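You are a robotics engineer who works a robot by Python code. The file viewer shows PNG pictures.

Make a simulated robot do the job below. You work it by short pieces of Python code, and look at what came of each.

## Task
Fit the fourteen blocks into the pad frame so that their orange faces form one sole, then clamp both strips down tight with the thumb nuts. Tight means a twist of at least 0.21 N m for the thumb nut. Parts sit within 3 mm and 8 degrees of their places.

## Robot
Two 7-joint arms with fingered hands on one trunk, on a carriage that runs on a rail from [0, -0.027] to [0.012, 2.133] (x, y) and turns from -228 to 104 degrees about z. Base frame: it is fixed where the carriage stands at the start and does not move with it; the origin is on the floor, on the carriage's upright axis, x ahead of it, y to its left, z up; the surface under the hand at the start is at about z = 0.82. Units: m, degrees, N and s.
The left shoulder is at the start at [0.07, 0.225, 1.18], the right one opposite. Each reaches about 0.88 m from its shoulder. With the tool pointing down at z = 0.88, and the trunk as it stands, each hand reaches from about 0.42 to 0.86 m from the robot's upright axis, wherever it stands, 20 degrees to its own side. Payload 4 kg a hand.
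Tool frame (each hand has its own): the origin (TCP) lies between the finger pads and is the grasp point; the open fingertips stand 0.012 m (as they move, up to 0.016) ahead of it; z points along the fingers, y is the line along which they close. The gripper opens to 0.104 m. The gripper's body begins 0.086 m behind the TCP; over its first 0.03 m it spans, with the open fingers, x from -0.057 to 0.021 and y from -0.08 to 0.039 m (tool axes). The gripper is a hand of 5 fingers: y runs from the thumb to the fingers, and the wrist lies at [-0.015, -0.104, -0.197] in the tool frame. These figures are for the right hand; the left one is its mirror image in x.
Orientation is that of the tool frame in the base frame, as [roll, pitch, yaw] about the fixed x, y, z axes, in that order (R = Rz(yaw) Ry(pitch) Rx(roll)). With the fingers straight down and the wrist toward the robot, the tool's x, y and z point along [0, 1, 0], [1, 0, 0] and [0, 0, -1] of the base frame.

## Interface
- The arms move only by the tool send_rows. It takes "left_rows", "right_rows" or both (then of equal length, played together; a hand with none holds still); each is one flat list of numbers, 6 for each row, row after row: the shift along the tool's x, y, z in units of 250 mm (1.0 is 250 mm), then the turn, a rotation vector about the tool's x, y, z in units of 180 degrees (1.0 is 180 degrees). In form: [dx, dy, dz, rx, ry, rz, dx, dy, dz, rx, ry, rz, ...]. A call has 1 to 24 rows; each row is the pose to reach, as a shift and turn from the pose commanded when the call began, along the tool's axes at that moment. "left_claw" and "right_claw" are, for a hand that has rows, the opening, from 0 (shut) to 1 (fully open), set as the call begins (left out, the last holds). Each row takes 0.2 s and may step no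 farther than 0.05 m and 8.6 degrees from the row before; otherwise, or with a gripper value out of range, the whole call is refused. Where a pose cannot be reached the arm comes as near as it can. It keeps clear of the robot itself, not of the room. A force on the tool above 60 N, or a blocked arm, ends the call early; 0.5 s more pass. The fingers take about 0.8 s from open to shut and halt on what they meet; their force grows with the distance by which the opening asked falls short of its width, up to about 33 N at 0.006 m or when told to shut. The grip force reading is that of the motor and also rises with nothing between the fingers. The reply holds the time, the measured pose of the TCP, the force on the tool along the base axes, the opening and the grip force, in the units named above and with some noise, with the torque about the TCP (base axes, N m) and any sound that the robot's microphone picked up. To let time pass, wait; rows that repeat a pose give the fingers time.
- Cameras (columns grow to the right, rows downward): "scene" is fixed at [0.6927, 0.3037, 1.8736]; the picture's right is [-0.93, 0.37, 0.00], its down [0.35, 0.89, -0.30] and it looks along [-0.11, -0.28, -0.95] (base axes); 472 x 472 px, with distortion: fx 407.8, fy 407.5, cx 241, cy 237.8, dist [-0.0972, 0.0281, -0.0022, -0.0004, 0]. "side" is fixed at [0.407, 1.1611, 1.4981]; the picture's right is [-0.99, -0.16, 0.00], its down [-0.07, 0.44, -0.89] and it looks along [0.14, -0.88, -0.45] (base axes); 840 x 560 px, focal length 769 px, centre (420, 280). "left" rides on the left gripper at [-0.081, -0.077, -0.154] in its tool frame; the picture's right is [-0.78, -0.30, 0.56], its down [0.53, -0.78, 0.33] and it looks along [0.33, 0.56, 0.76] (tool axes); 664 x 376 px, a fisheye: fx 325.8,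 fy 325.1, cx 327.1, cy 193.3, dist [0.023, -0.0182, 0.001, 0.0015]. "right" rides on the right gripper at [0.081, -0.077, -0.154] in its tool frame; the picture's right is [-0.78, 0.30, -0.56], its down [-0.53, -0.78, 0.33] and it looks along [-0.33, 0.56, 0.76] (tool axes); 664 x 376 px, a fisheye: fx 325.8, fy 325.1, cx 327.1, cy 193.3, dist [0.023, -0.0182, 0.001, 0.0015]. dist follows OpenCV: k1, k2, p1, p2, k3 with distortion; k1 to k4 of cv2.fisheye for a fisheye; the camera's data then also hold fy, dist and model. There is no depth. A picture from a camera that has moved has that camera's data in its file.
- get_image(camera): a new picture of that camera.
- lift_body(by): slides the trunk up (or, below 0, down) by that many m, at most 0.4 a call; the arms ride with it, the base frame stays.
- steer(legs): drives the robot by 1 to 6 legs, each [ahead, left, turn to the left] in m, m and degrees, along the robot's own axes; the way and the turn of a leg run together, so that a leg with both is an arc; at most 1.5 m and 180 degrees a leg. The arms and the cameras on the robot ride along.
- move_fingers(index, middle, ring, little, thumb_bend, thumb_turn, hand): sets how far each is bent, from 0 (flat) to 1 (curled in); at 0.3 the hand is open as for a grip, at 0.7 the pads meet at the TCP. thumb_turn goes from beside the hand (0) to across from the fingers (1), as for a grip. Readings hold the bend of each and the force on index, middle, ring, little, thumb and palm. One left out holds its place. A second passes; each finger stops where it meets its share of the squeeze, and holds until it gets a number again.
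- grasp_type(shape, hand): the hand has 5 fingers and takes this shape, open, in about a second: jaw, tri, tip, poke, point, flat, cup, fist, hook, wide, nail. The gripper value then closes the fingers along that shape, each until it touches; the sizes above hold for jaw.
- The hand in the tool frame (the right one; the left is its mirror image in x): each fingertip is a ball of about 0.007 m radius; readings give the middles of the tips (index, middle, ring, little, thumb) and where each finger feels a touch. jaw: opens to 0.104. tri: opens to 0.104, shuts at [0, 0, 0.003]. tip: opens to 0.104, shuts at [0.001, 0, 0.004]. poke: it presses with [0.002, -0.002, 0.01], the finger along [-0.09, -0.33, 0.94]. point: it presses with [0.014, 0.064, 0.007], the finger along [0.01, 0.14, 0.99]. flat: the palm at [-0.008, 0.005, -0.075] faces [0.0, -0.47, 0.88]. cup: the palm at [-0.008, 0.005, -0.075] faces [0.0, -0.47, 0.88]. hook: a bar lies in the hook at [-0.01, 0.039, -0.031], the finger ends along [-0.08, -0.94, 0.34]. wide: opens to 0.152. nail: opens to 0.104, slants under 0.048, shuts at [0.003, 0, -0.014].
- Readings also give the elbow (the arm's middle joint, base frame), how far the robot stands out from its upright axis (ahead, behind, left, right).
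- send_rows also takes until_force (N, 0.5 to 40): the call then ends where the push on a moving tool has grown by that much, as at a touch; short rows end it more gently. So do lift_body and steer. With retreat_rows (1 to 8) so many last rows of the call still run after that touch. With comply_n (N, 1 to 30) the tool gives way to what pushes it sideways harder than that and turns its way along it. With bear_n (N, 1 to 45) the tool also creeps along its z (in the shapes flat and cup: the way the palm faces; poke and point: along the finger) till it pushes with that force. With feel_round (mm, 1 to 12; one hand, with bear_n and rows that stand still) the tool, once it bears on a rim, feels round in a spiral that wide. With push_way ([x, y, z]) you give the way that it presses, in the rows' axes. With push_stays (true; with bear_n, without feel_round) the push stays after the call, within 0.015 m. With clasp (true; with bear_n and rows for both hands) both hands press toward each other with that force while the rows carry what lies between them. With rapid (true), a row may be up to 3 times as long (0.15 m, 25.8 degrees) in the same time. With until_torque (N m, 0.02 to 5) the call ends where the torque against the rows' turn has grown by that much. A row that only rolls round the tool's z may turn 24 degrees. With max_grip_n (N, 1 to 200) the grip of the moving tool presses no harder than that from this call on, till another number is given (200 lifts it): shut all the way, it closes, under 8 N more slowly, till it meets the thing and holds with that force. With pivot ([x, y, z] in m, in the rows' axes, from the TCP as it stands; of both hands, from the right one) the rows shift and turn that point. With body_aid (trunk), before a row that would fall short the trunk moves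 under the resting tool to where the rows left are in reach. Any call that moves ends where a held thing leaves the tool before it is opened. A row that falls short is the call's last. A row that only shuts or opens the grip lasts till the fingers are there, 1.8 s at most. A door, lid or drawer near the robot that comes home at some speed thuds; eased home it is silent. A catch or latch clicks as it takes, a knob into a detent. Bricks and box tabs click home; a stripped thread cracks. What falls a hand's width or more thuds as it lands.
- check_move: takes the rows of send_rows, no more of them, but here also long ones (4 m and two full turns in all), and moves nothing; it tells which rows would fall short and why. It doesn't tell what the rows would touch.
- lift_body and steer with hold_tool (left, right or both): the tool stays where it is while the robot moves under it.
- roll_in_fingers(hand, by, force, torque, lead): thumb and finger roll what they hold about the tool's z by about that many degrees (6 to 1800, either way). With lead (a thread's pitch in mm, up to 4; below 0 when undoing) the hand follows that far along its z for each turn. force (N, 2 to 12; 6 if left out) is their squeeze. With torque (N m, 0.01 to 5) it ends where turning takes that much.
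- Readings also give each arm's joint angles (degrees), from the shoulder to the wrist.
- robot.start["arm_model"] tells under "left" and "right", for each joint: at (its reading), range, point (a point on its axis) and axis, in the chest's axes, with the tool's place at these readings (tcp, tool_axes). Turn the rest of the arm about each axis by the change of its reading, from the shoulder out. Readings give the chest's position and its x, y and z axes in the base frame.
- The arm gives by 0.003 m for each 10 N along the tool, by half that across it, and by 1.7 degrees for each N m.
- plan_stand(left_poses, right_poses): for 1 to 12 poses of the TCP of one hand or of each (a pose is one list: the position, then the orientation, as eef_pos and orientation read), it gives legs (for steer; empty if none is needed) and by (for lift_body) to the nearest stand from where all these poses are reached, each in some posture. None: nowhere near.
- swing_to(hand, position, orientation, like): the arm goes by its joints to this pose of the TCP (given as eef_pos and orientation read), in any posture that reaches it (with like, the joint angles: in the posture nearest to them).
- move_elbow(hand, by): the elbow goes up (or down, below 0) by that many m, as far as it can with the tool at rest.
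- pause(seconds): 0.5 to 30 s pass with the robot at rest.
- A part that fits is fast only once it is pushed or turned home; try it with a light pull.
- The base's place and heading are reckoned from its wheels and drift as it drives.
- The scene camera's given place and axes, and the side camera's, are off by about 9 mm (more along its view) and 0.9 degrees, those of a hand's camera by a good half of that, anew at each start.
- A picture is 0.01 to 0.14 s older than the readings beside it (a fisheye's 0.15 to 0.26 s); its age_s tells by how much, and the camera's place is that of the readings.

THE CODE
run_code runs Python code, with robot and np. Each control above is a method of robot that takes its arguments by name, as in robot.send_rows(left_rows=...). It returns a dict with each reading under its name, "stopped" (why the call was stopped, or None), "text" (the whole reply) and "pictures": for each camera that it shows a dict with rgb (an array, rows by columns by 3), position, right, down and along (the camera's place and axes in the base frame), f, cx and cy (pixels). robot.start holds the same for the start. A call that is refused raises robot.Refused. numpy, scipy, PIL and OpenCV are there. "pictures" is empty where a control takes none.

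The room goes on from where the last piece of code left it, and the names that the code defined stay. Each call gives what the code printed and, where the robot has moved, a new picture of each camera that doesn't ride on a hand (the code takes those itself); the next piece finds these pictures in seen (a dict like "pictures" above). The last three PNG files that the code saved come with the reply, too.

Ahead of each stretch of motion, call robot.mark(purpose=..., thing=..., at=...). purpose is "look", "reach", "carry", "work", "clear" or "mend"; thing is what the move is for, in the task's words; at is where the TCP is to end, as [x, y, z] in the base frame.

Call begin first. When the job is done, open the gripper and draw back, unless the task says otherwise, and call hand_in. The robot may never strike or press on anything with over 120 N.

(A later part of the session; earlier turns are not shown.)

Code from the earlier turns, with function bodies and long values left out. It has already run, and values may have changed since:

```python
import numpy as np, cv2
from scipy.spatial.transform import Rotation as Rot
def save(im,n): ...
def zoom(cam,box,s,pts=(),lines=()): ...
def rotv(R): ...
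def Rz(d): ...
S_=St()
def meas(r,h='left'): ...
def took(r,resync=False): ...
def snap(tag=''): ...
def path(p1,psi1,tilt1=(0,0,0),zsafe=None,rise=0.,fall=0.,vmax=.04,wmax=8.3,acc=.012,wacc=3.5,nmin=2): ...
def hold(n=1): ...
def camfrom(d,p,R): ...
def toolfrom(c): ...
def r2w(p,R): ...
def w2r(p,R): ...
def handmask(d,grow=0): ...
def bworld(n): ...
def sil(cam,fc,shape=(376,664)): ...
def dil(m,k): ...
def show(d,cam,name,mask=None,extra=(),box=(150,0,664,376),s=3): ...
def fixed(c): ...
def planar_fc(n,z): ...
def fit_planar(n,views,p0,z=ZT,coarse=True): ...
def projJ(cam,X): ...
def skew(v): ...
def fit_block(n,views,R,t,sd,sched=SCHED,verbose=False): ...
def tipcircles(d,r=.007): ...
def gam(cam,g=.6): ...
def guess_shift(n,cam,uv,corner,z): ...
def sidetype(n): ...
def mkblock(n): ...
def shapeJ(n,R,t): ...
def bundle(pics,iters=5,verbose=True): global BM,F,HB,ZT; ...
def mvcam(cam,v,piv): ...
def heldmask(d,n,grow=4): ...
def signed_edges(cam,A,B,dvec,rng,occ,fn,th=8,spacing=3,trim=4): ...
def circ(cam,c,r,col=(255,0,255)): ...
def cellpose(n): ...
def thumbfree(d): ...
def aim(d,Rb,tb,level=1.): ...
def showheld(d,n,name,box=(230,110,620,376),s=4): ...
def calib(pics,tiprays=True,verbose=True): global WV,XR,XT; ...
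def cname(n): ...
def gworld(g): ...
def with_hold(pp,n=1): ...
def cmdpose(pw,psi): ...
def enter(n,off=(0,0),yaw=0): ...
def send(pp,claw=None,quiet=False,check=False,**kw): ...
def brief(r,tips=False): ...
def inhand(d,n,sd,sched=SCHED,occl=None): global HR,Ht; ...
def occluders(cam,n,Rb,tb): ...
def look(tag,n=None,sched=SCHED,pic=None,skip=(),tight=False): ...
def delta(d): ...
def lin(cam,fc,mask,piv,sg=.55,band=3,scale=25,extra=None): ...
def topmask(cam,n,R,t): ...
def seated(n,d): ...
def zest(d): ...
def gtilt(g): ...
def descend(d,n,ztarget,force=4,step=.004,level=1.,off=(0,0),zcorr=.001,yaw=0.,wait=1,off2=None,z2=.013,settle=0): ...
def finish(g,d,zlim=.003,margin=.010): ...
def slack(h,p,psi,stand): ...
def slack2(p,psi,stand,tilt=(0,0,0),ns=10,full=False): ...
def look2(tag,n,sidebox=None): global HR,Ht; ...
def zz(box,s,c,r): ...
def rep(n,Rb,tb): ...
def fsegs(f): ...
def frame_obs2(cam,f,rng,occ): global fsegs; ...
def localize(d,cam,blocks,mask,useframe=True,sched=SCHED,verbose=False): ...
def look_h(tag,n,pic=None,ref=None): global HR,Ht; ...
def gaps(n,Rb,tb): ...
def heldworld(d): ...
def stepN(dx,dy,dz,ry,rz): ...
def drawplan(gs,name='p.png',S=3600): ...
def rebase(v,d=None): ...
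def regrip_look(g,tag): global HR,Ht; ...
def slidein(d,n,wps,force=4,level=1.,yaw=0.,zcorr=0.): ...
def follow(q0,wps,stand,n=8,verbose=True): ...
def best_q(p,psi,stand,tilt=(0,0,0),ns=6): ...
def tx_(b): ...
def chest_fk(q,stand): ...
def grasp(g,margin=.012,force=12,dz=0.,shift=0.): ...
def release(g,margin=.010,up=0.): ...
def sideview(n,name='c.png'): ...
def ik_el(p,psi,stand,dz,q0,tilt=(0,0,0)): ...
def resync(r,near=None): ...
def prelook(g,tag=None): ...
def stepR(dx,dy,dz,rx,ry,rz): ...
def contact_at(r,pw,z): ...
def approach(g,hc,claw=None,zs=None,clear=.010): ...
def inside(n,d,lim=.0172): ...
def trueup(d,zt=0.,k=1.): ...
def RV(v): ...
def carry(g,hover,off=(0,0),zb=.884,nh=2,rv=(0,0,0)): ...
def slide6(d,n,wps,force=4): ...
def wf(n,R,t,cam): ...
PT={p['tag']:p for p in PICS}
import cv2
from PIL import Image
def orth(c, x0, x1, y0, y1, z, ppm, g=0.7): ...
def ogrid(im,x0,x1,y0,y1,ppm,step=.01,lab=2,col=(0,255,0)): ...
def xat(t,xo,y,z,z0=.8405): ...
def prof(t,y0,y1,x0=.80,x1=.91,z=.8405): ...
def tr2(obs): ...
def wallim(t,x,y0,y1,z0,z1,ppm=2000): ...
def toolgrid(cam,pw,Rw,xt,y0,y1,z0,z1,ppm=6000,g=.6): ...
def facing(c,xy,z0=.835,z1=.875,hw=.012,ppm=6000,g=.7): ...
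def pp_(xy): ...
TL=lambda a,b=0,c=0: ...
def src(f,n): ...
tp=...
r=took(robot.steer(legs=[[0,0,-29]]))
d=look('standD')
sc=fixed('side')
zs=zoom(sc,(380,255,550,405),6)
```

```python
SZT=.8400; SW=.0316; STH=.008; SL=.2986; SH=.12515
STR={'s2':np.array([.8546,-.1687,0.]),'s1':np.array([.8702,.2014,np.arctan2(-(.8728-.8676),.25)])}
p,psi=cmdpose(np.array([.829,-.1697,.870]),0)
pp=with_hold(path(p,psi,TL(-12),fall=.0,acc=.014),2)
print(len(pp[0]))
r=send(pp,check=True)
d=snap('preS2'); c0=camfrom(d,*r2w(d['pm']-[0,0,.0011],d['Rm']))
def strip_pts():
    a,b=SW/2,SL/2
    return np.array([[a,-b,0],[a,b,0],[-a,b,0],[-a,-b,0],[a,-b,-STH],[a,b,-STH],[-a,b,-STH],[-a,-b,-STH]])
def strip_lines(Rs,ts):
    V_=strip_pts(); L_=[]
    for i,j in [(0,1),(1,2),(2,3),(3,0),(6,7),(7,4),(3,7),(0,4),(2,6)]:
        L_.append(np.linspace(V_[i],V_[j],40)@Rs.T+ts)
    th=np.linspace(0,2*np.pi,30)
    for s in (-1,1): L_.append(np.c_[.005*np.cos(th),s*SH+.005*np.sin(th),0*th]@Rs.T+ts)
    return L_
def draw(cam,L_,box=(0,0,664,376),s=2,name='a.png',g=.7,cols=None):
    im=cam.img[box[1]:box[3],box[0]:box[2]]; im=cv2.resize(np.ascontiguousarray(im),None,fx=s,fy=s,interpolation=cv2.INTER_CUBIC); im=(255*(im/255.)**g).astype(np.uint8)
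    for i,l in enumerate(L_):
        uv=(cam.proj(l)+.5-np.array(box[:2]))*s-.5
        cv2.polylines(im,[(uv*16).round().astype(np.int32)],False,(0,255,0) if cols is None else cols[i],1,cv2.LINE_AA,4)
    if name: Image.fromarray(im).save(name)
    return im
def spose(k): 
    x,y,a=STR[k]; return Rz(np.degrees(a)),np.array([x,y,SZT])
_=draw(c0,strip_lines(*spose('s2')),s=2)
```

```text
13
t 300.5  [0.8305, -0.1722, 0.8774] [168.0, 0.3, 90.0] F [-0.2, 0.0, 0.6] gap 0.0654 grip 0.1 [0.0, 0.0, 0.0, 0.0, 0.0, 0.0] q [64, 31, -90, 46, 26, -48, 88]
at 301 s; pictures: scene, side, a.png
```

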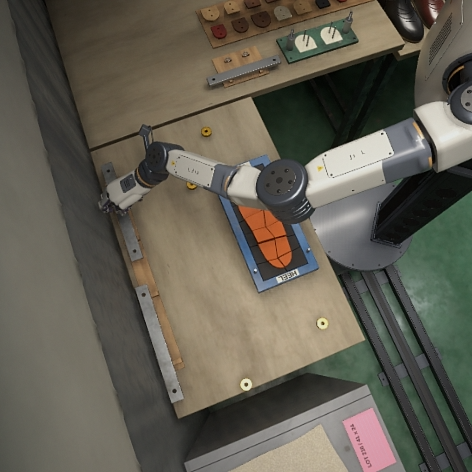

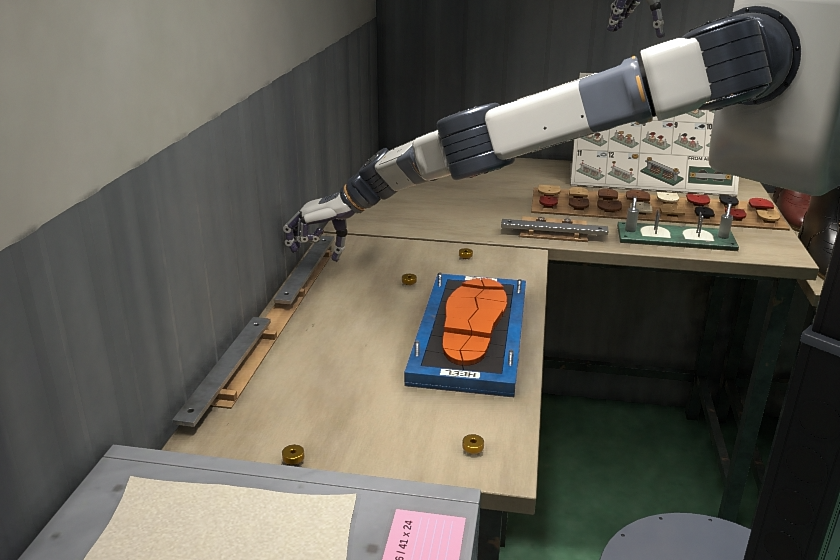

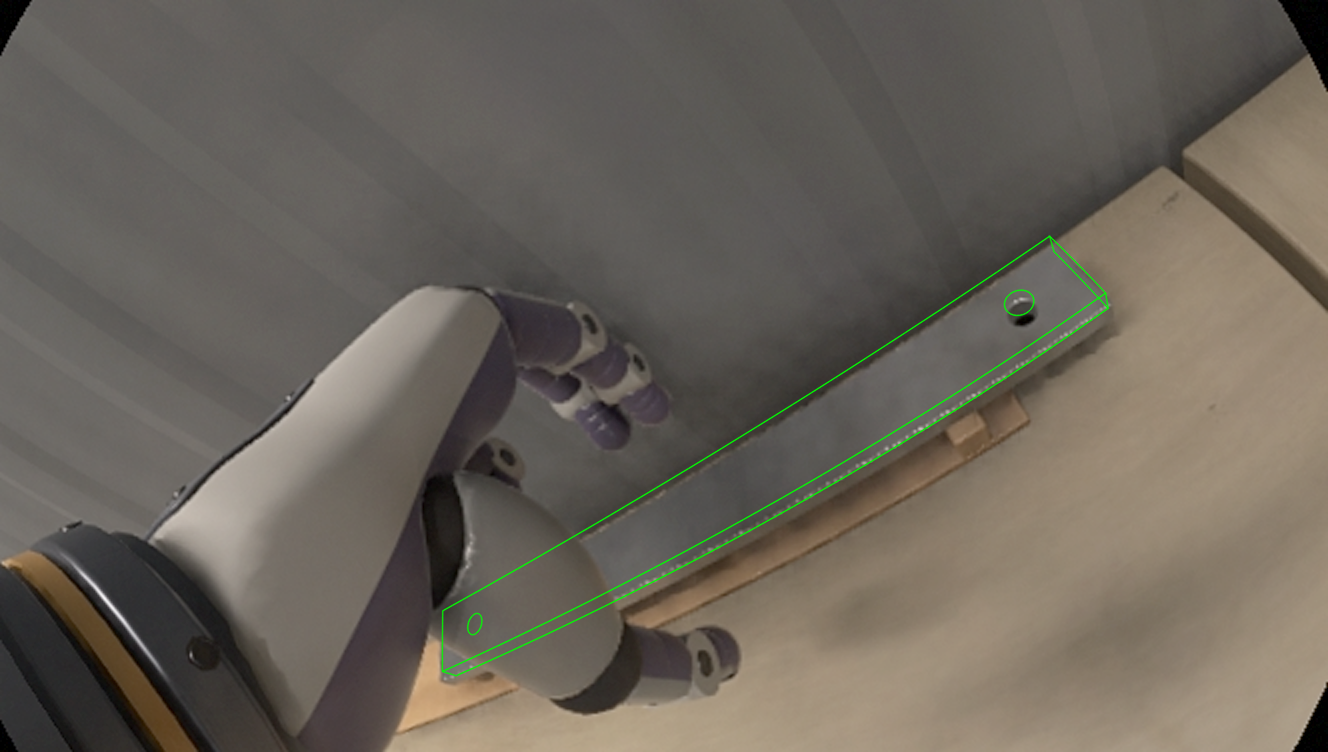

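```python
from scipy.optimize import least_squares
def sample(cam,P_):
    uv=cam.proj(P_.reshape(-1,3)).astype(np.float32); sh=P_.shape[:-1]
    return cv2.remap(np.ascontiguousarray(cam.img).astype(np.float32),uv[:,0].reshape(sh),uv[:,1].reshape(sh),cv2.INTER_CUBIC),uv.reshape(sh+(2,))
def sview(cam,Rs,ts,y0=-.16,y1=.06,x0=-.03,x1=.026,ppm=6000,g=.7,z=0.):
    W=int((y1-y0)*ppm); H=int((x1-x0)*ppm)
    Y,X_=np.meshgrid(y1-(np.arange(W)+.5)/ppm,x1-(np.arange(H)+.5)/ppm)
    im,_=sample(cam,np.stack([X_,Y,0*X_+z],-1)@Rs.T+ts); im=(255*(np.clip(im,0,255)/255.)**g).astype(np.uint8)
    for x in (SW/2,-SW/2): im[int((x1-x)*ppm),::8]=(0,255,0)
    for s in (-1,1):
        if y0<s*SL/2<y1: im[::8,int((y1-s*SL/2)*ppm)]=(0,255,0)
        for a in np.linspace(0,2*np.pi,24,endpoint=False):
            u,v=int((y1-s*SH-.005*np.sin(a))*ppm),int((x1-.005*np.cos(a))*ppm)
            if 0<=u<W: im[v,u]=(0,255,0)
    return im
def edge_obs(cam,Rs,ts,A_,B_,dv,kind,rng,mask=None,thr=.25):
    t=np.linspace(0,1,30)[None,:,None]; o=np.arange(-rng,rng+1e-9,.0001)
    Pl=A_*(1-t)+B_*t+o[:,None,None]*dv
    im,uv=sample(cam,Pl@Rs.T+ts); mid=uv[len(o)//2]
    if (mid[:,0]<3).any() or (mid[:,0]>cam.img.shape[1]-4).any() or (mid[:,1]<3).any() or (mid[:,1]>cam.img.shape[0]-4).any(): return None
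    if mask is not None and not mask[mid[:,1].astype(int),mid[:,0].astype(int)].all(): return None
    pr=cv2.GaussianBlur(im.mean(1),(1,0),sigmaX=0.01,sigmaY=2.5)
    if kind=='ridge':
        l=pr.mean(1); s=l-.5*(np.roll(l,10)+np.roll(l,-10)); s[:10]=0; s[-10:]=0; s=s/5
    else: s=np.linalg.norm(np.gradient(pr,axis=0),axis=1); s[:3]=0; s[-3:]=0
    i=s.argmax()
    if s[i]<thr: return None
    return dict(A=A_,B=B_,ray=cam.ray(cam.proj(((A_+B_)/2+o[i]*dv)[None]@Rs.T+ts))[0],o=o[i],s=s[i],kind=kind)
def hole_obs(cam,Rs,ts,s=-1,rng=.004,r=.0049):
    ppm=10000; h=rng+.008; n=int(2*h*ppm); a=-h+(np.arange(n)+.5)/ppm; X_,Y=np.meshgrid(a,a,indexing='ij')
    im,_=sample(cam,np.stack([X_,Y+s*SH,0*X_],-1)@Rs.T+ts); l=cv2.GaussianBlur(im,(0,0),2)
    gx,gy=np.gradient(l,axis=0),np.gradient(l,axis=1); th=np.linspace(0,2*np.pi,48,endpoint=False); best=(-1,)
    k=int(rng*ppm); sc_=np.zeros((2*k,2*k))
    for t in th:
        g_=np.minimum(np.linalg.norm(gx*np.cos(t)+gy*np.sin(t),axis=2),3.); i=n//2+int(round(r*ppm*np.cos(t))); j=n//2+int(round(r*ppm*np.sin(t)))
        sc_+=g_[i-k:i+k,j-k:j+k]
    i,j=np.unravel_index(sc_.argmax(),sc_.shape); c=np.array([(i-k+.5)/ppm,(j-k+.5)/ppm+s*SH,0])
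    return dict(P=np.array([0,s*SH,0.]),ray=cam.ray(cam.proj(c[None]@Rs.T+ts))[0],o=c-[0,s*SH,0],s=sc_.max()/48)
def fit_strip(cam,Rs,ts,mask,sig,rngs=(.005,.002,.0015),use=('far','near','end','hole'),verbose=True,ymax=.06):
    "sig: prior sd of shift (strip axes) and turn"
    R0,t0=Rs.copy(),ts.copy(); v=np.zeros(6); ex,ey,ez=np.eye(3)
    pose=lambda v:(R0@Rot.from_rotvec(v[3:]).as_matrix(),t0+R0@v[:3])
    for rng in rngs:
        Rs,ts=pose(v); O_=[]
        for y in np.arange(-.146,ymax,.012):
            if 'far' in use: O_.append(edge_obs(cam,Rs,ts,np.array([SW/2,y,0]),np.array([SW/2,y+.012,0]),ex,'far',rng,mask))
            if 'near' in use: O_.append(edge_obs(cam,Rs,ts,np.array([-SW/2,y,0]),np.array([-SW/2,y+.012,0]),ex,'ridge',rng+.001,mask))
            if 'bot' in use: O_.append(edge_obs(cam,Rs,ts,np.array([-SW/2,y,-STH]),np.array([-SW/2,y+.012,-STH]),ex,'bot',min(rng,.002),mask))
        if 'end' in use:
            for x in (-.013,-.004,.005): O_.append(edge_obs(cam,Rs,ts,np.array([x,-SL/2,0]),np.array([x+.008,-SL/2,0]),ey,'end',rng,mask))
        O_=[o for o in O_ if o]; H_=hole_obs(cam,Rs,ts,-1,min(rng,.005)) if 'hole' in use else None
        def res(v):
            R_,t_=pose(v); out=[]
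            for o in O_:
                a=R_@o['A']+t_; u=R_@(o['B']-o['A']); n=np.cross(u,o['ray']); out.append((a-cam.pos)@n/np.linalg.norm(n)/.00025)
            if H_:
                q=R_@H_['P']+t_-cam.pos; rr=H_['ray']/np.linalg.norm(H_['ray']); out+=list((q-rr*(q@rr))/.00012)
            return np.array(out)
        f=lambda v:np.r_[np.sign(res(v))*np.sqrt(2*np.log1p(res(v)**2/2)),v/np.array(sig)]
        s=least_squares(f,v,x_scale=[.001]*3+[.01]*3); v=s.x
    sd=np.sqrt(np.diag(np.linalg.inv(s.jac.T@s.jac))); r_=res(v)
    if verbose:
        print('   strip moved',(v[:3]*1000).round(2),np.degrees(v[3:]).round(2),'sd',(sd[:3]*1000).round(2),np.degrees(sd[3:]).round(2))
        print('   ',{k:(sum(o['kind']==k for o in O_),round(float(np.mean([x for x,o in zip(r_,O_) if o['kind']==k]))*.25,2),round(float(np.std([x for x,o in zip(r_,O_) if o['kind']==k]))*.25,2)) for k in set(o['kind'] for o in O_)},'hole',None if not H_ else ((H_['o']*1000).round(2),round(H_['s'],1)))
    return pose(v)
m=handmask(d,3)
Rs,ts=fit_strip(c0,*spose('s2'),m,(.005,.005,.002,.004,.004,.02),use=('far','near','end','hole','bot'))
Image.fromarray(sview(c0,Rs,ts)).save('a.png'); print(ts)
```

```text
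strip moved [  9.29  -5.54 -14.77] [0.16 0.29 0.16] sd [0.5  0.35 0.69] [0.21 0.23 0.17]
    {'far': (17, -0.19, 0.2), 'end': (3, 0.05, 0.13), 'bot': (16, 0.19, 0.21)} hole (array([-1.15,  1.45,  0.  ]), np.float64(1.4))
[ 0.8639 -0.1742  0.8252]
at 301 s; pictures: a.png
```

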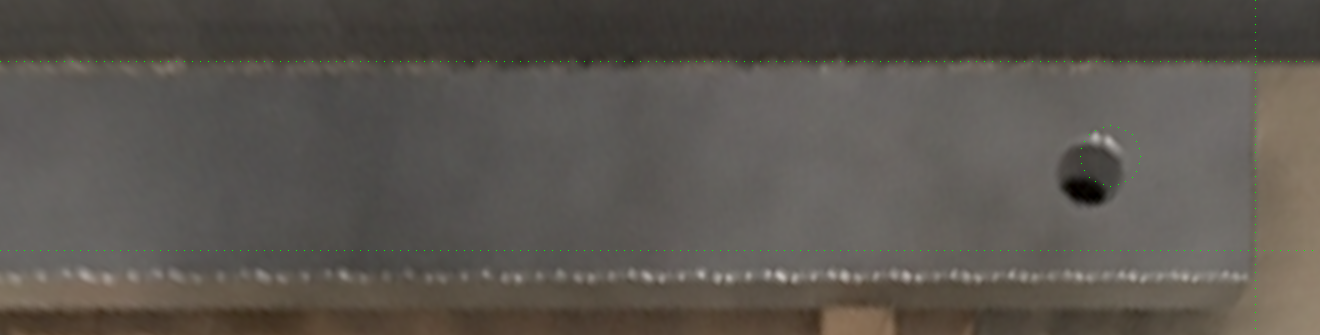

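```python
R0_s,t0_s=spose('s2')
Rs,ts=fit_strip(c0,R0_s,t0_s+[-.003,0,0],m,(.005,.005,.0003,.002,.002,.02),use=('near','end','hole'))
Rs2,ts2=fit_strip(c0,Rs,ts,m,(.005,.005,.003,.004,.004,.02),rngs=(.0015,.0012),use=('far','near','end','hole','bot'))
Image.fromarray(np.vstack([sview(c0,Rs,ts),sview(c0,Rs2,ts2)])).save('a.png'); print(ts,ts2)
sc=fixed('side'); pw,Rw=toolfrom(c0)
T_=np.array(S_.r['left_fingertips'])@Rw.T+pw
L_=strip_lines(*spose('s2'))+[t+np.c_[.007*np.cos(np.linspace(0,6.3,20)),np.zeros(20),.007*np.sin(np.linspace(0,6.3,20))] for t in T_[[0,1,4]]]
_=draw(sc,L_,(265,190,375,315),8,'b.png')
```

```text
strip moved [-1.29  0.24 -0.02] [0.   0.01 0.01] sd [0.22 0.22 0.3 ] [0.11 0.11 0.11]
    {'ridge': (15, 0.03, 0.06), 'end': (3, 0.04, 0.04)} hole (array([-0.55,  1.25,  0.  ]), np.float64(3.0))
   strip moved [-3.27  2.21  5.24] [-0.07 -0.09 -0.03] sd [0.42 0.25 0.61] [0.2  0.21 0.15]
    {'far': (15, -0.01, 0.17), 'ridge': (14, -0.05, 0.05), 'end': (3, 0.16, 0.04), 'bot': (15, 0.05, 0.04)} hole (array([-0.95,  0.45,  0.  ]), np.float64(3.0))
[ 0.8503 -0.1685  0.84  ] [ 0.847  -0.1662  0.8452]
at 301 s; pictures: a.png, b.png
```

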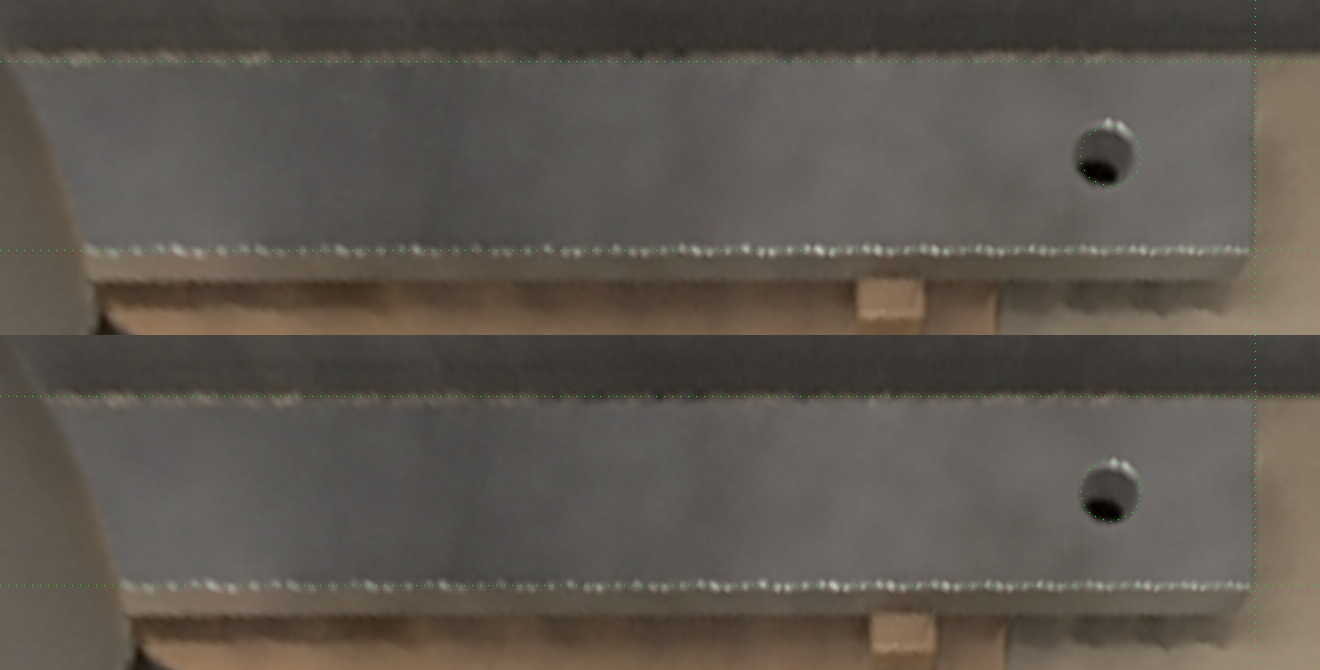

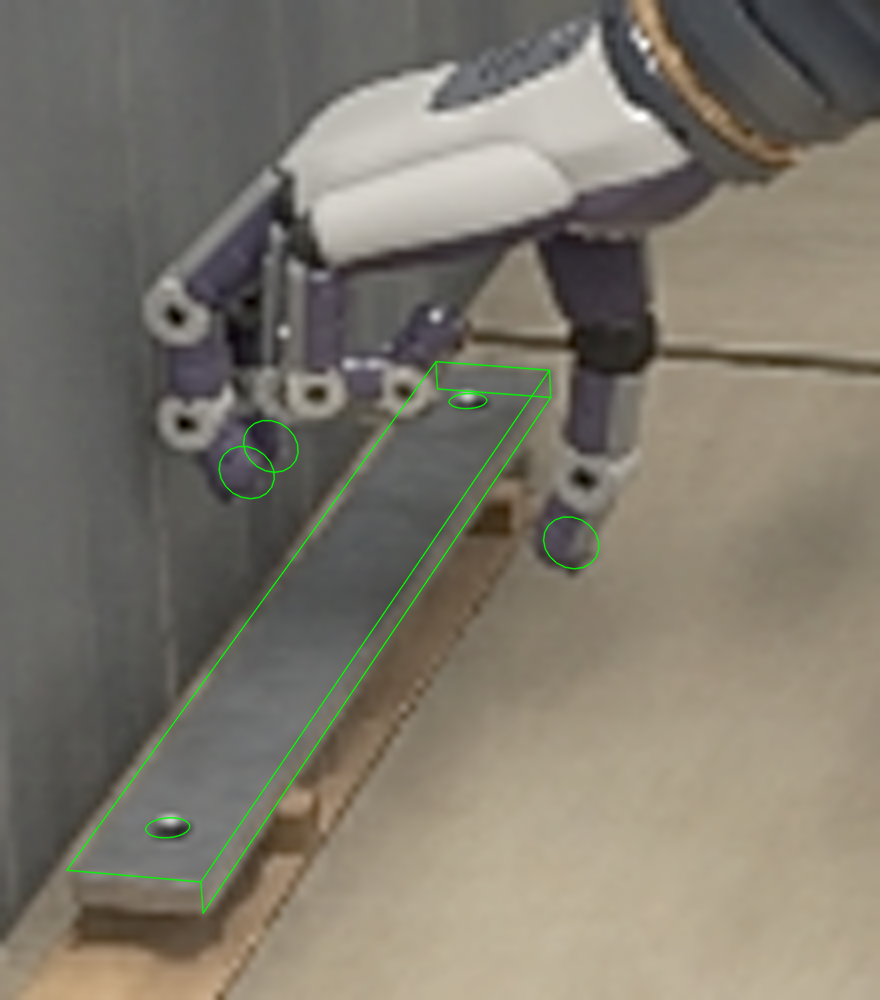

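```python
SL=.2995
def wpose(r=None):
    pm,Rm=meas(r or S_.r); return r2w(pm-[0,0,.0011],Rm)
pw,Rw=wpose(); print(pw)
tgt=np.array([.8362,-.1685,.8410]); dv=tgt-pw
p0=S_.p.copy(); ps=[(p0+dv*np.array([a,a,b]),S_.R.copy()) for a,b in [(.55,.15),(.9,.38),(1,.6),(1,.8),(1,.94),(1,1),(1,1),(1,1)]]
r=send((ps,[S_.psi]*len(ps)),until_force=5); brief(r,True)
def slook(tag,Rs,ts,sig=(.004,.004,.0003,.002,.002,.02),use=('near','end','hole'),**k):
    d=snap(tag); pw,Rw=wpose(); c=camfrom(d,pw,Rw); d['c0']=c; d['m']=handmask(d,3)
    Rs,ts=fit_strip(c,Rs,ts,d['m'],sig,use=use,**k); d['Rs'],d['ts']=Rs,ts
    print('   TCP',pw.round(4),'strip',ts.round(4),np.degrees(rotv(Rs)).round(2),'tips from strip (mm)',(((d['tips'][[0,1,4]]@Rw.T+pw-ts)@Rs)*1000).round(1).tolist())
    return d
d=slook('inS2',Rs,ts)
Image.fromarray(sview(d['c0'],d['Rs'],d['ts'])).save('a.png')
def sideshow(L_,box,s=8,name='b.png'):
    sc=fixed('side'); pw,Rw=wpose(); T_=np.array(S_.r['left_fingertips'])@Rw.T+pw; th=np.linspace(0,6.3,20)
    return draw(sc,L_+[t+.007*(np.outer(np.cos(th),sc.R[:,0])+np.outer(np.sin(th),sc.R[:,1])) for t in T_[[0,1,4]]],box,s,name)
_=sideshow(strip_lines(*spose('s2')),(265,195,375,315))
```

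```text
[ 0.8309 -0.1684  0.8724]
t 302.6  [0.8352, -0.1736, 0.845] [167.9, 0.3, 90.0] F [0.8, 0.5, 0.2] gap 0.0654 grip 0.0 [0.0, 0.0, 0.0, 0.0, 0.0, 0.1] q [62, 26, -89, 36, 26, -42, 87]
t 302.6  [0.8352, -0.1736, 0.845] [167.9, 0.3, 90.0] F [0.8, 0.5, 0.2] gap 0.0654 grip 0.0 [0.0, 0.0, 0.0, 0.0, 0.0, 0.1] q [62, 26, -89, 36, 26, -42, 87]
   tips [[-0.0087, 0.0389, 0.0041], [0.0087, 0.0396, 0.0036], [0.0254, -0.0069, -0.0558], [0.0352, -0.0075, -0.0621], [-0.0004, -0.0407, 0.0034]] bend [0.45, 0.45, 0.95, 0.96, 0.45, 0.99]
   strip moved [-1.36  0.39 -0.01] [-0.01  0.01  0.02] sd [0.28 0.24 0.3 ] [0.11 0.11 0.14]
    {'ridge': (13, 0.02, 0.11), 'end': (3, 0.08, 0.07)} hole (array([-0.35,  0.65,  0.  ]), np.float64(3.0))
   TCP [ 0.8356 -0.1698  0.84  ] strip [ 0.8489 -0.1681  0.84  ] [-0.01  0.03  0.04] tips from strip (mm) [[25.5, -10.4, 4.2], [26.1, 7.0, 4.8], [-52.4, -2.1, -11.9]]
at 303 s; pictures: scene, side, a.png, b.png
```

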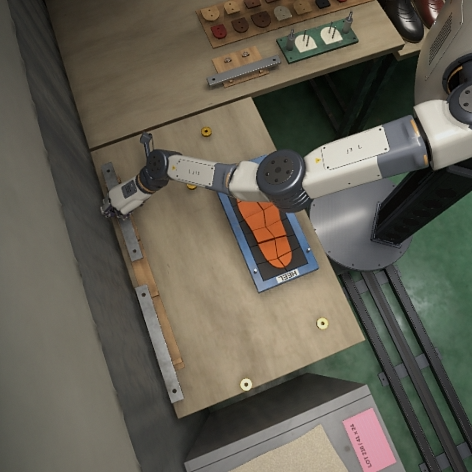

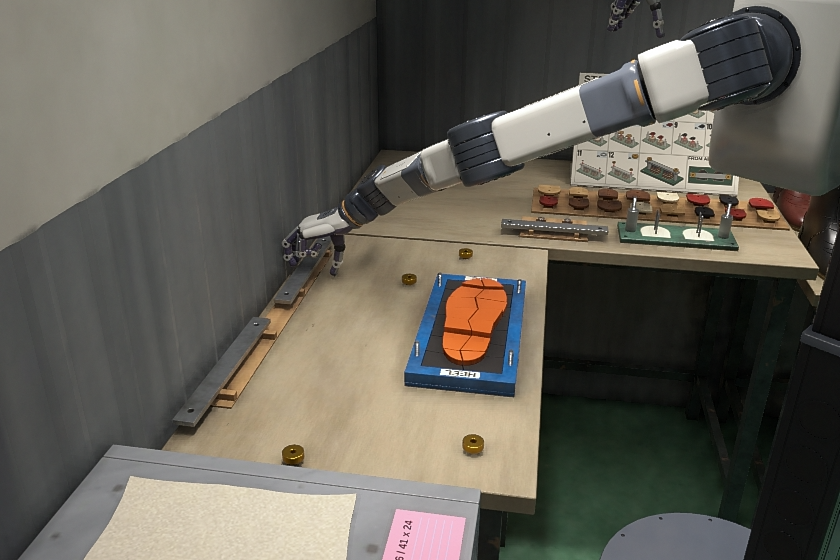

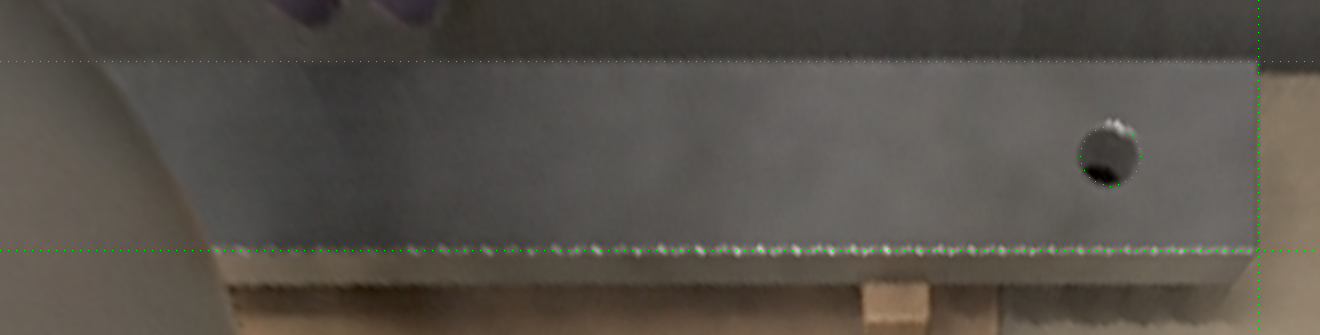

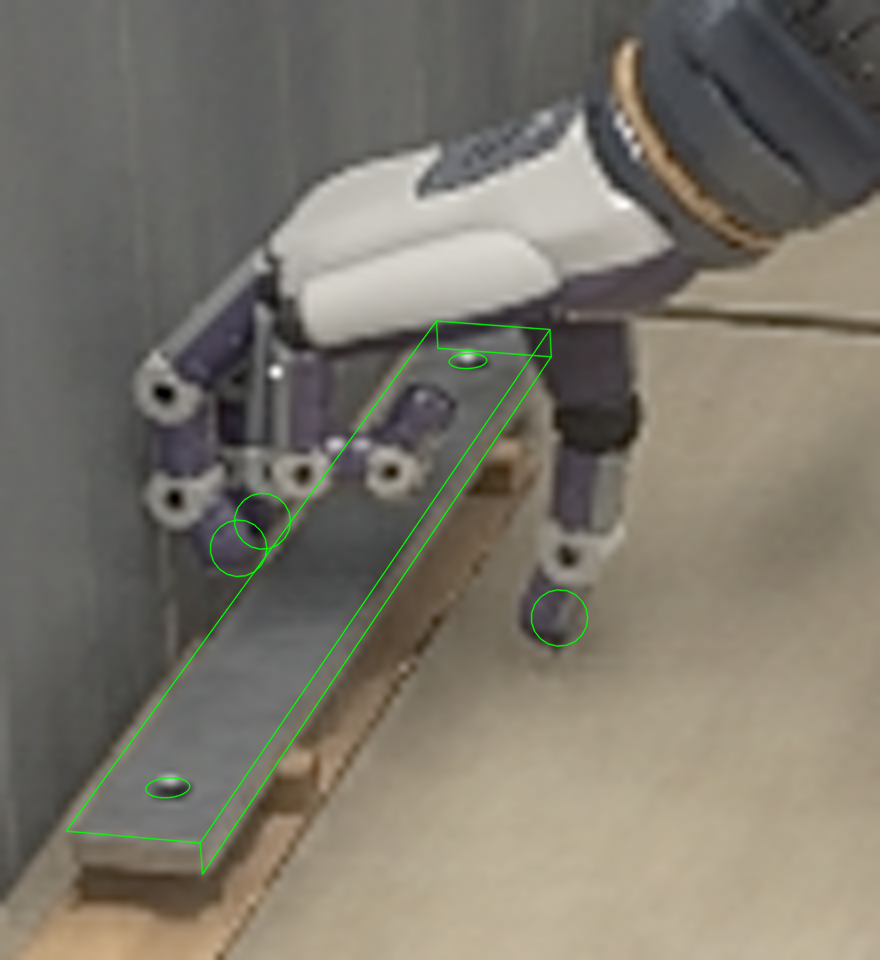

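```python
p0=S_.p.copy(); R0_=S_.R.copy()
ps=[(p0+np.array([0,.0013,-.0013])*a,R0_@Rot.from_rotvec(np.radians([b,0,0])).as_matrix()) for a,b in [(1,0),(1,.7),(1,1.5),(1,2),(1,2),(1,2),(1,2)]]
r=send((ps,[S_.psi]*len(ps)),claw=0,max_grip_n=24); brief(r,True); print(r['left_touch'],r['left_moment'])
pw,Rw=wpose()
d=slook('gripS2',d['Rs'],np.array([pw[0],d['ts'][1],SZT]),rngs=(.007,.002,.0015))
Image.fromarray(sview(d['c0'],d['Rs'],d['ts'])).save('a.png')
_=sideshow(strip_lines(d['Rs'],d['ts']+[.004,0,0]),(265,195,375,315))
```

```text
t 304.4  [0.8371, -0.1735, 0.8437] [170.2, -0.1, 90.1] F [-0.4, 0.6, 0.1] gap 0.0426 grip 0.1 [0.0, 0.1, 0.1, 0.1, 0.1, 0.0] q [62, 25, -88, 33, 30, -42, 82]
t 304.4  [0.8371, -0.1735, 0.8437] [170.2, -0.1, 90.1] F [-0.4, 0.6, 0.1] gap 0.0426 grip 0.1 [0.0, 0.1, 0.1, 0.1, 0.1, 0.0] q [62, 25, -88, 33, 30, -42, 82]
   tips [[-0.0086, 0.0345, 0.0037], [0.0084, 0.0349, 0.0038], [0.0254, -0.0069, -0.0558], [0.0352, -0.0075, -0.0621], [0.0001, -0.0219, 0.0023]] bend [0.49, 0.49, 0.95, 0.96, 0.6, 1.0]
Traceback (most recent call last):
  File "code174", line 3, in <module>
    r=send((ps,[S_.psi]*len(ps)),claw=0,max_grip_n=24); brief(r,True); print(r['left_touch'],r['left_moment'])
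                                                                             ~^^^^^^^^^^^^^^
KeyError: 'left_touch'
at 305 s; pictures: scene, side
```

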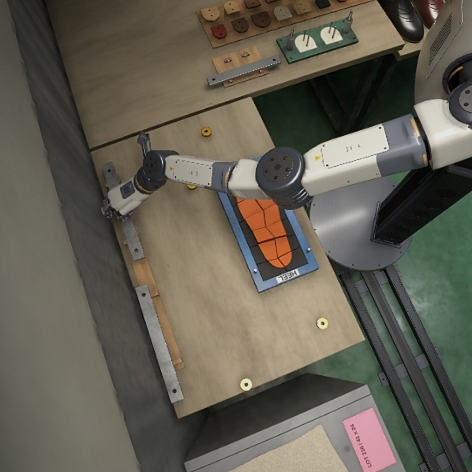

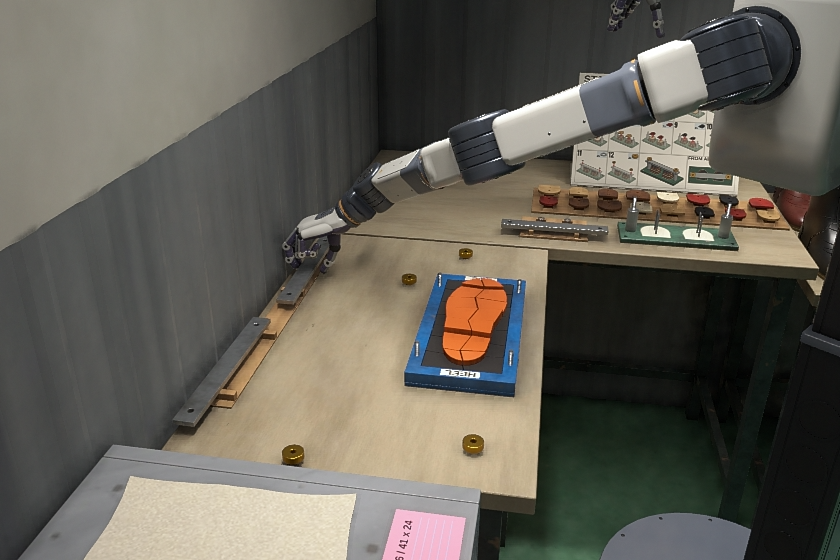

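```python
pr=robot.get_image(camera='left'); print(pr['text'][:600]); print([k for k in pr.keys()])
pw,Rw=wpose()
d=slook('gripS2',d['Rs'],np.array([.846,d['ts'][1],SZT]),rngs=(.007,.002,.0015))
_=draw(d['c0'],strip_lines(d['Rs'],d['ts']),(220,90,600,376),4,'a.png')
_=sideshow(strip_lines(*spose('s2')),(265,195,375,315))
```

```text
taken
['stopped', 'text', 'taken', 'pictures']
   strip moved [ 1.9  -0.76  0.06] [-0.03  0.01  0.58] sd [0.27 0.22 0.29] [0.11 0.11 0.14]
    {'ridge': (13, -0.04, 0.28), 'end': (3, 0.16, 0.04)} hole (array([-0.65,  0.35,  0.  ]), np.float64(3.0))
   TCP [ 0.8375 -0.1697  0.8387] strip [ 0.8479 -0.1688  0.8401] [-0.04  0.04  0.61] tips from strip (mm) [[24.1, -9.7, 0.8], [24.7, 7.3, 0.9], [-31.6, -0.4, -7.4]]
at 306 s; pictures: a.png, b.png
```

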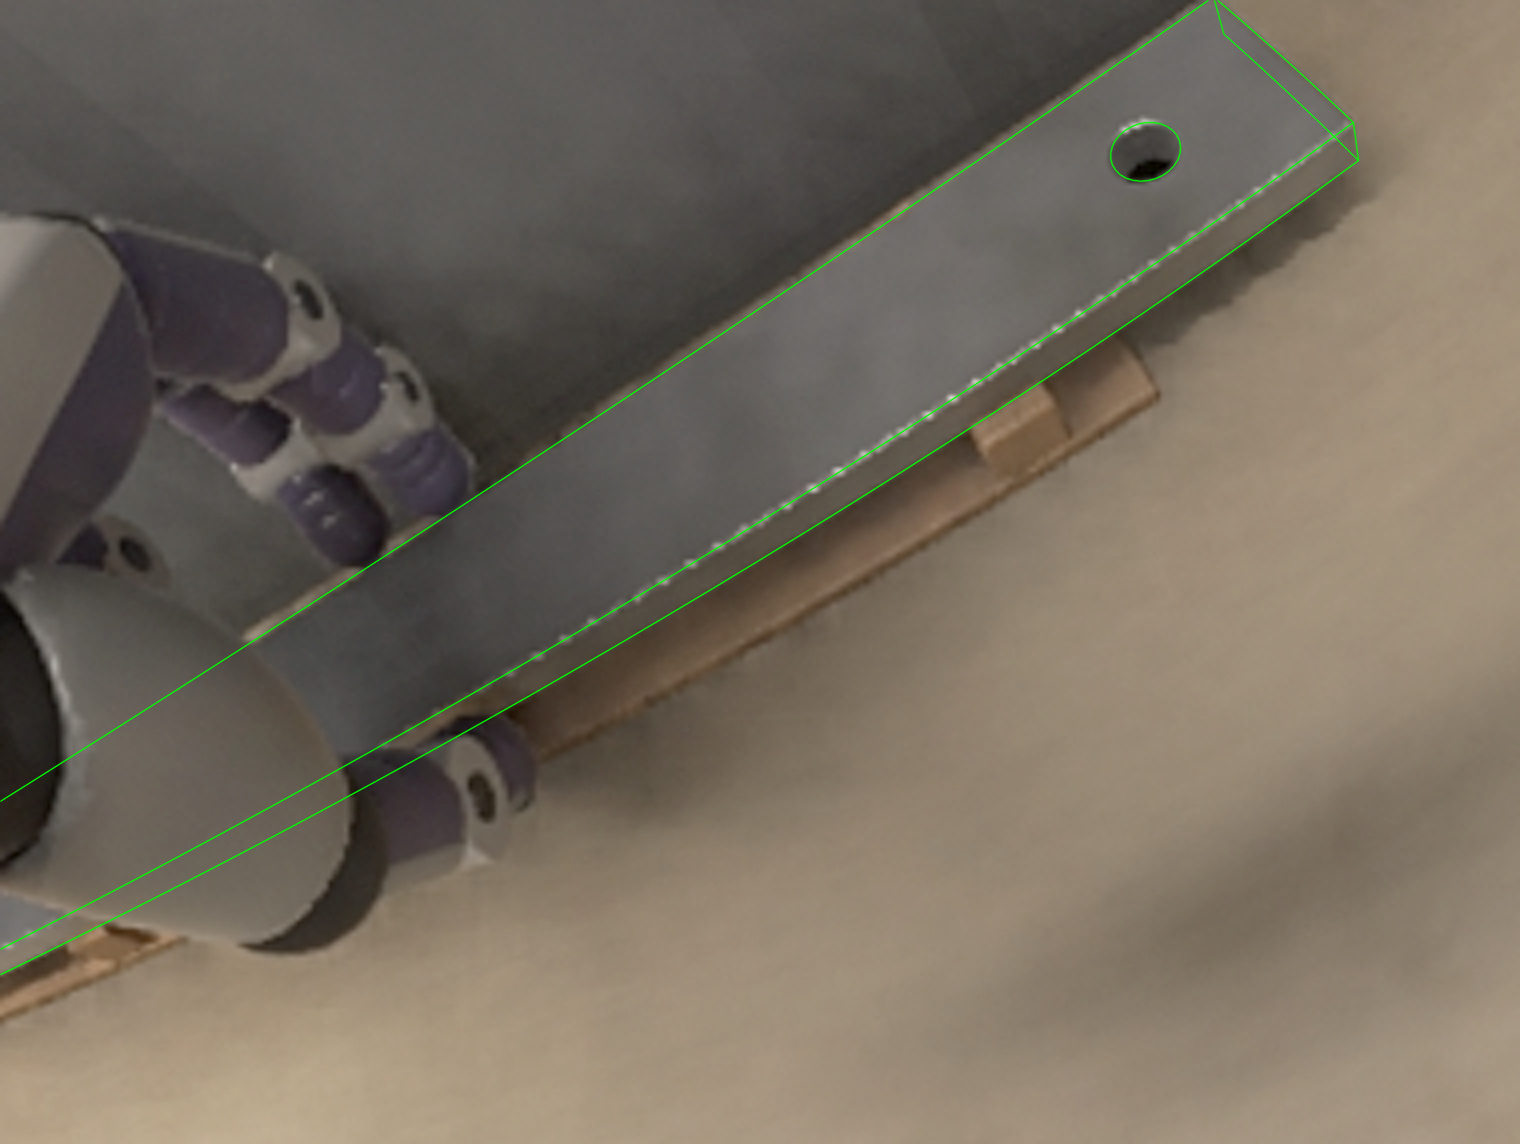

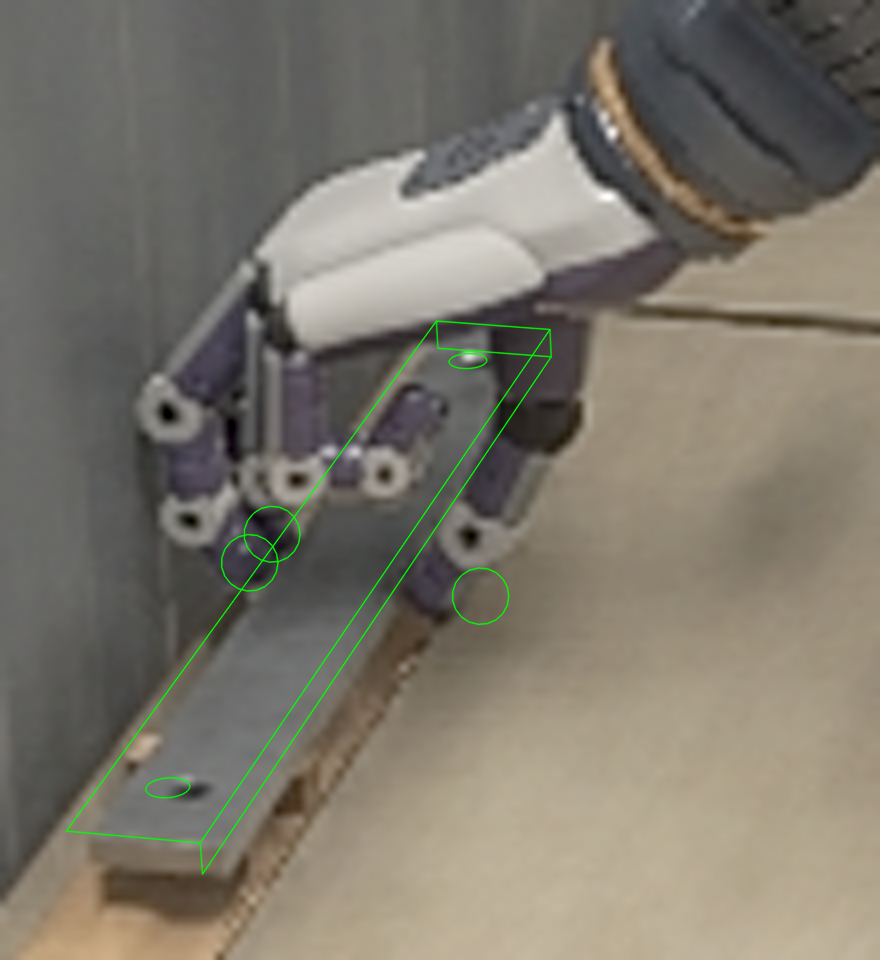

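```python
r=send(hold(2)); brief(r,True); print(r.get('left_touch'),r['left_moment'])
d=slook('grip2S2',d['Rs'],d['ts'],rngs=(.004,.002,.0015))
_=draw(d['c0'],strip_lines(d['Rs'],d['ts']),(220,90,600,376),4,'a.png')
```

```text
t 306.6  [0.8372, -0.1734, 0.8433] [170.2, -0.1, 90.1] F [0.9, -0.7, 0.8] gap 0.0321 grip 24.0 [11.1, 9.4, 0.0, 0.1, 20.4, 0.1] q [62, 25, -88, 33, 30, -41, 82]
t 306.6  [0.8372, -0.1734, 0.8433] [170.2, -0.1, 90.1] F [0.9, -0.7, 0.8] gap 0.0321 grip 24.0 [11.1, 9.4, 0.0, 0.1, 20.4, 0.1] q [62, 25, -88, 33, 30, -41, 82]
   tips [[-0.0092, 0.0328, 0.0035], [0.0086, 0.0319, 0.0027], [0.0251, -0.0071, -0.0632], [0.0352, -0.0075, -0.0674], [0.0003, -0.0099, 0.0018]] bend [0.51, 0.51, 1.0, 1.0, 0.66, 1.0]
[[-0.0092, 0.0265, 0.0042], [0.0089, 0.0272, 0.0043], None, None, [0.0002, -0.0044, 0.0026]] [-0.02, -0.03, 0.01]
   strip moved [0.76 0.11 0.06] [-0.03  0.01  0.22] sd [0.29 0.22 0.29] [0.11 0.11 0.16]
    {'ridge': (11, 0.03, 0.05), 'end': (3, 0.16, 0.05)} hole (array([-0.75,  0.35,  0.  ]), np.float64(3.0))
   TCP [ 0.8376 -0.1696  0.8383] strip [ 0.8487 -0.1687  0.8401] [-0.07  0.05  0.83] tips from strip (mm) [[21.7, -10.3, 0.3], [20.9, 7.5, 1.0], [-20.5, -0.3, -5.3]]
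at 307 s; pictures: scene, side, a.png
```

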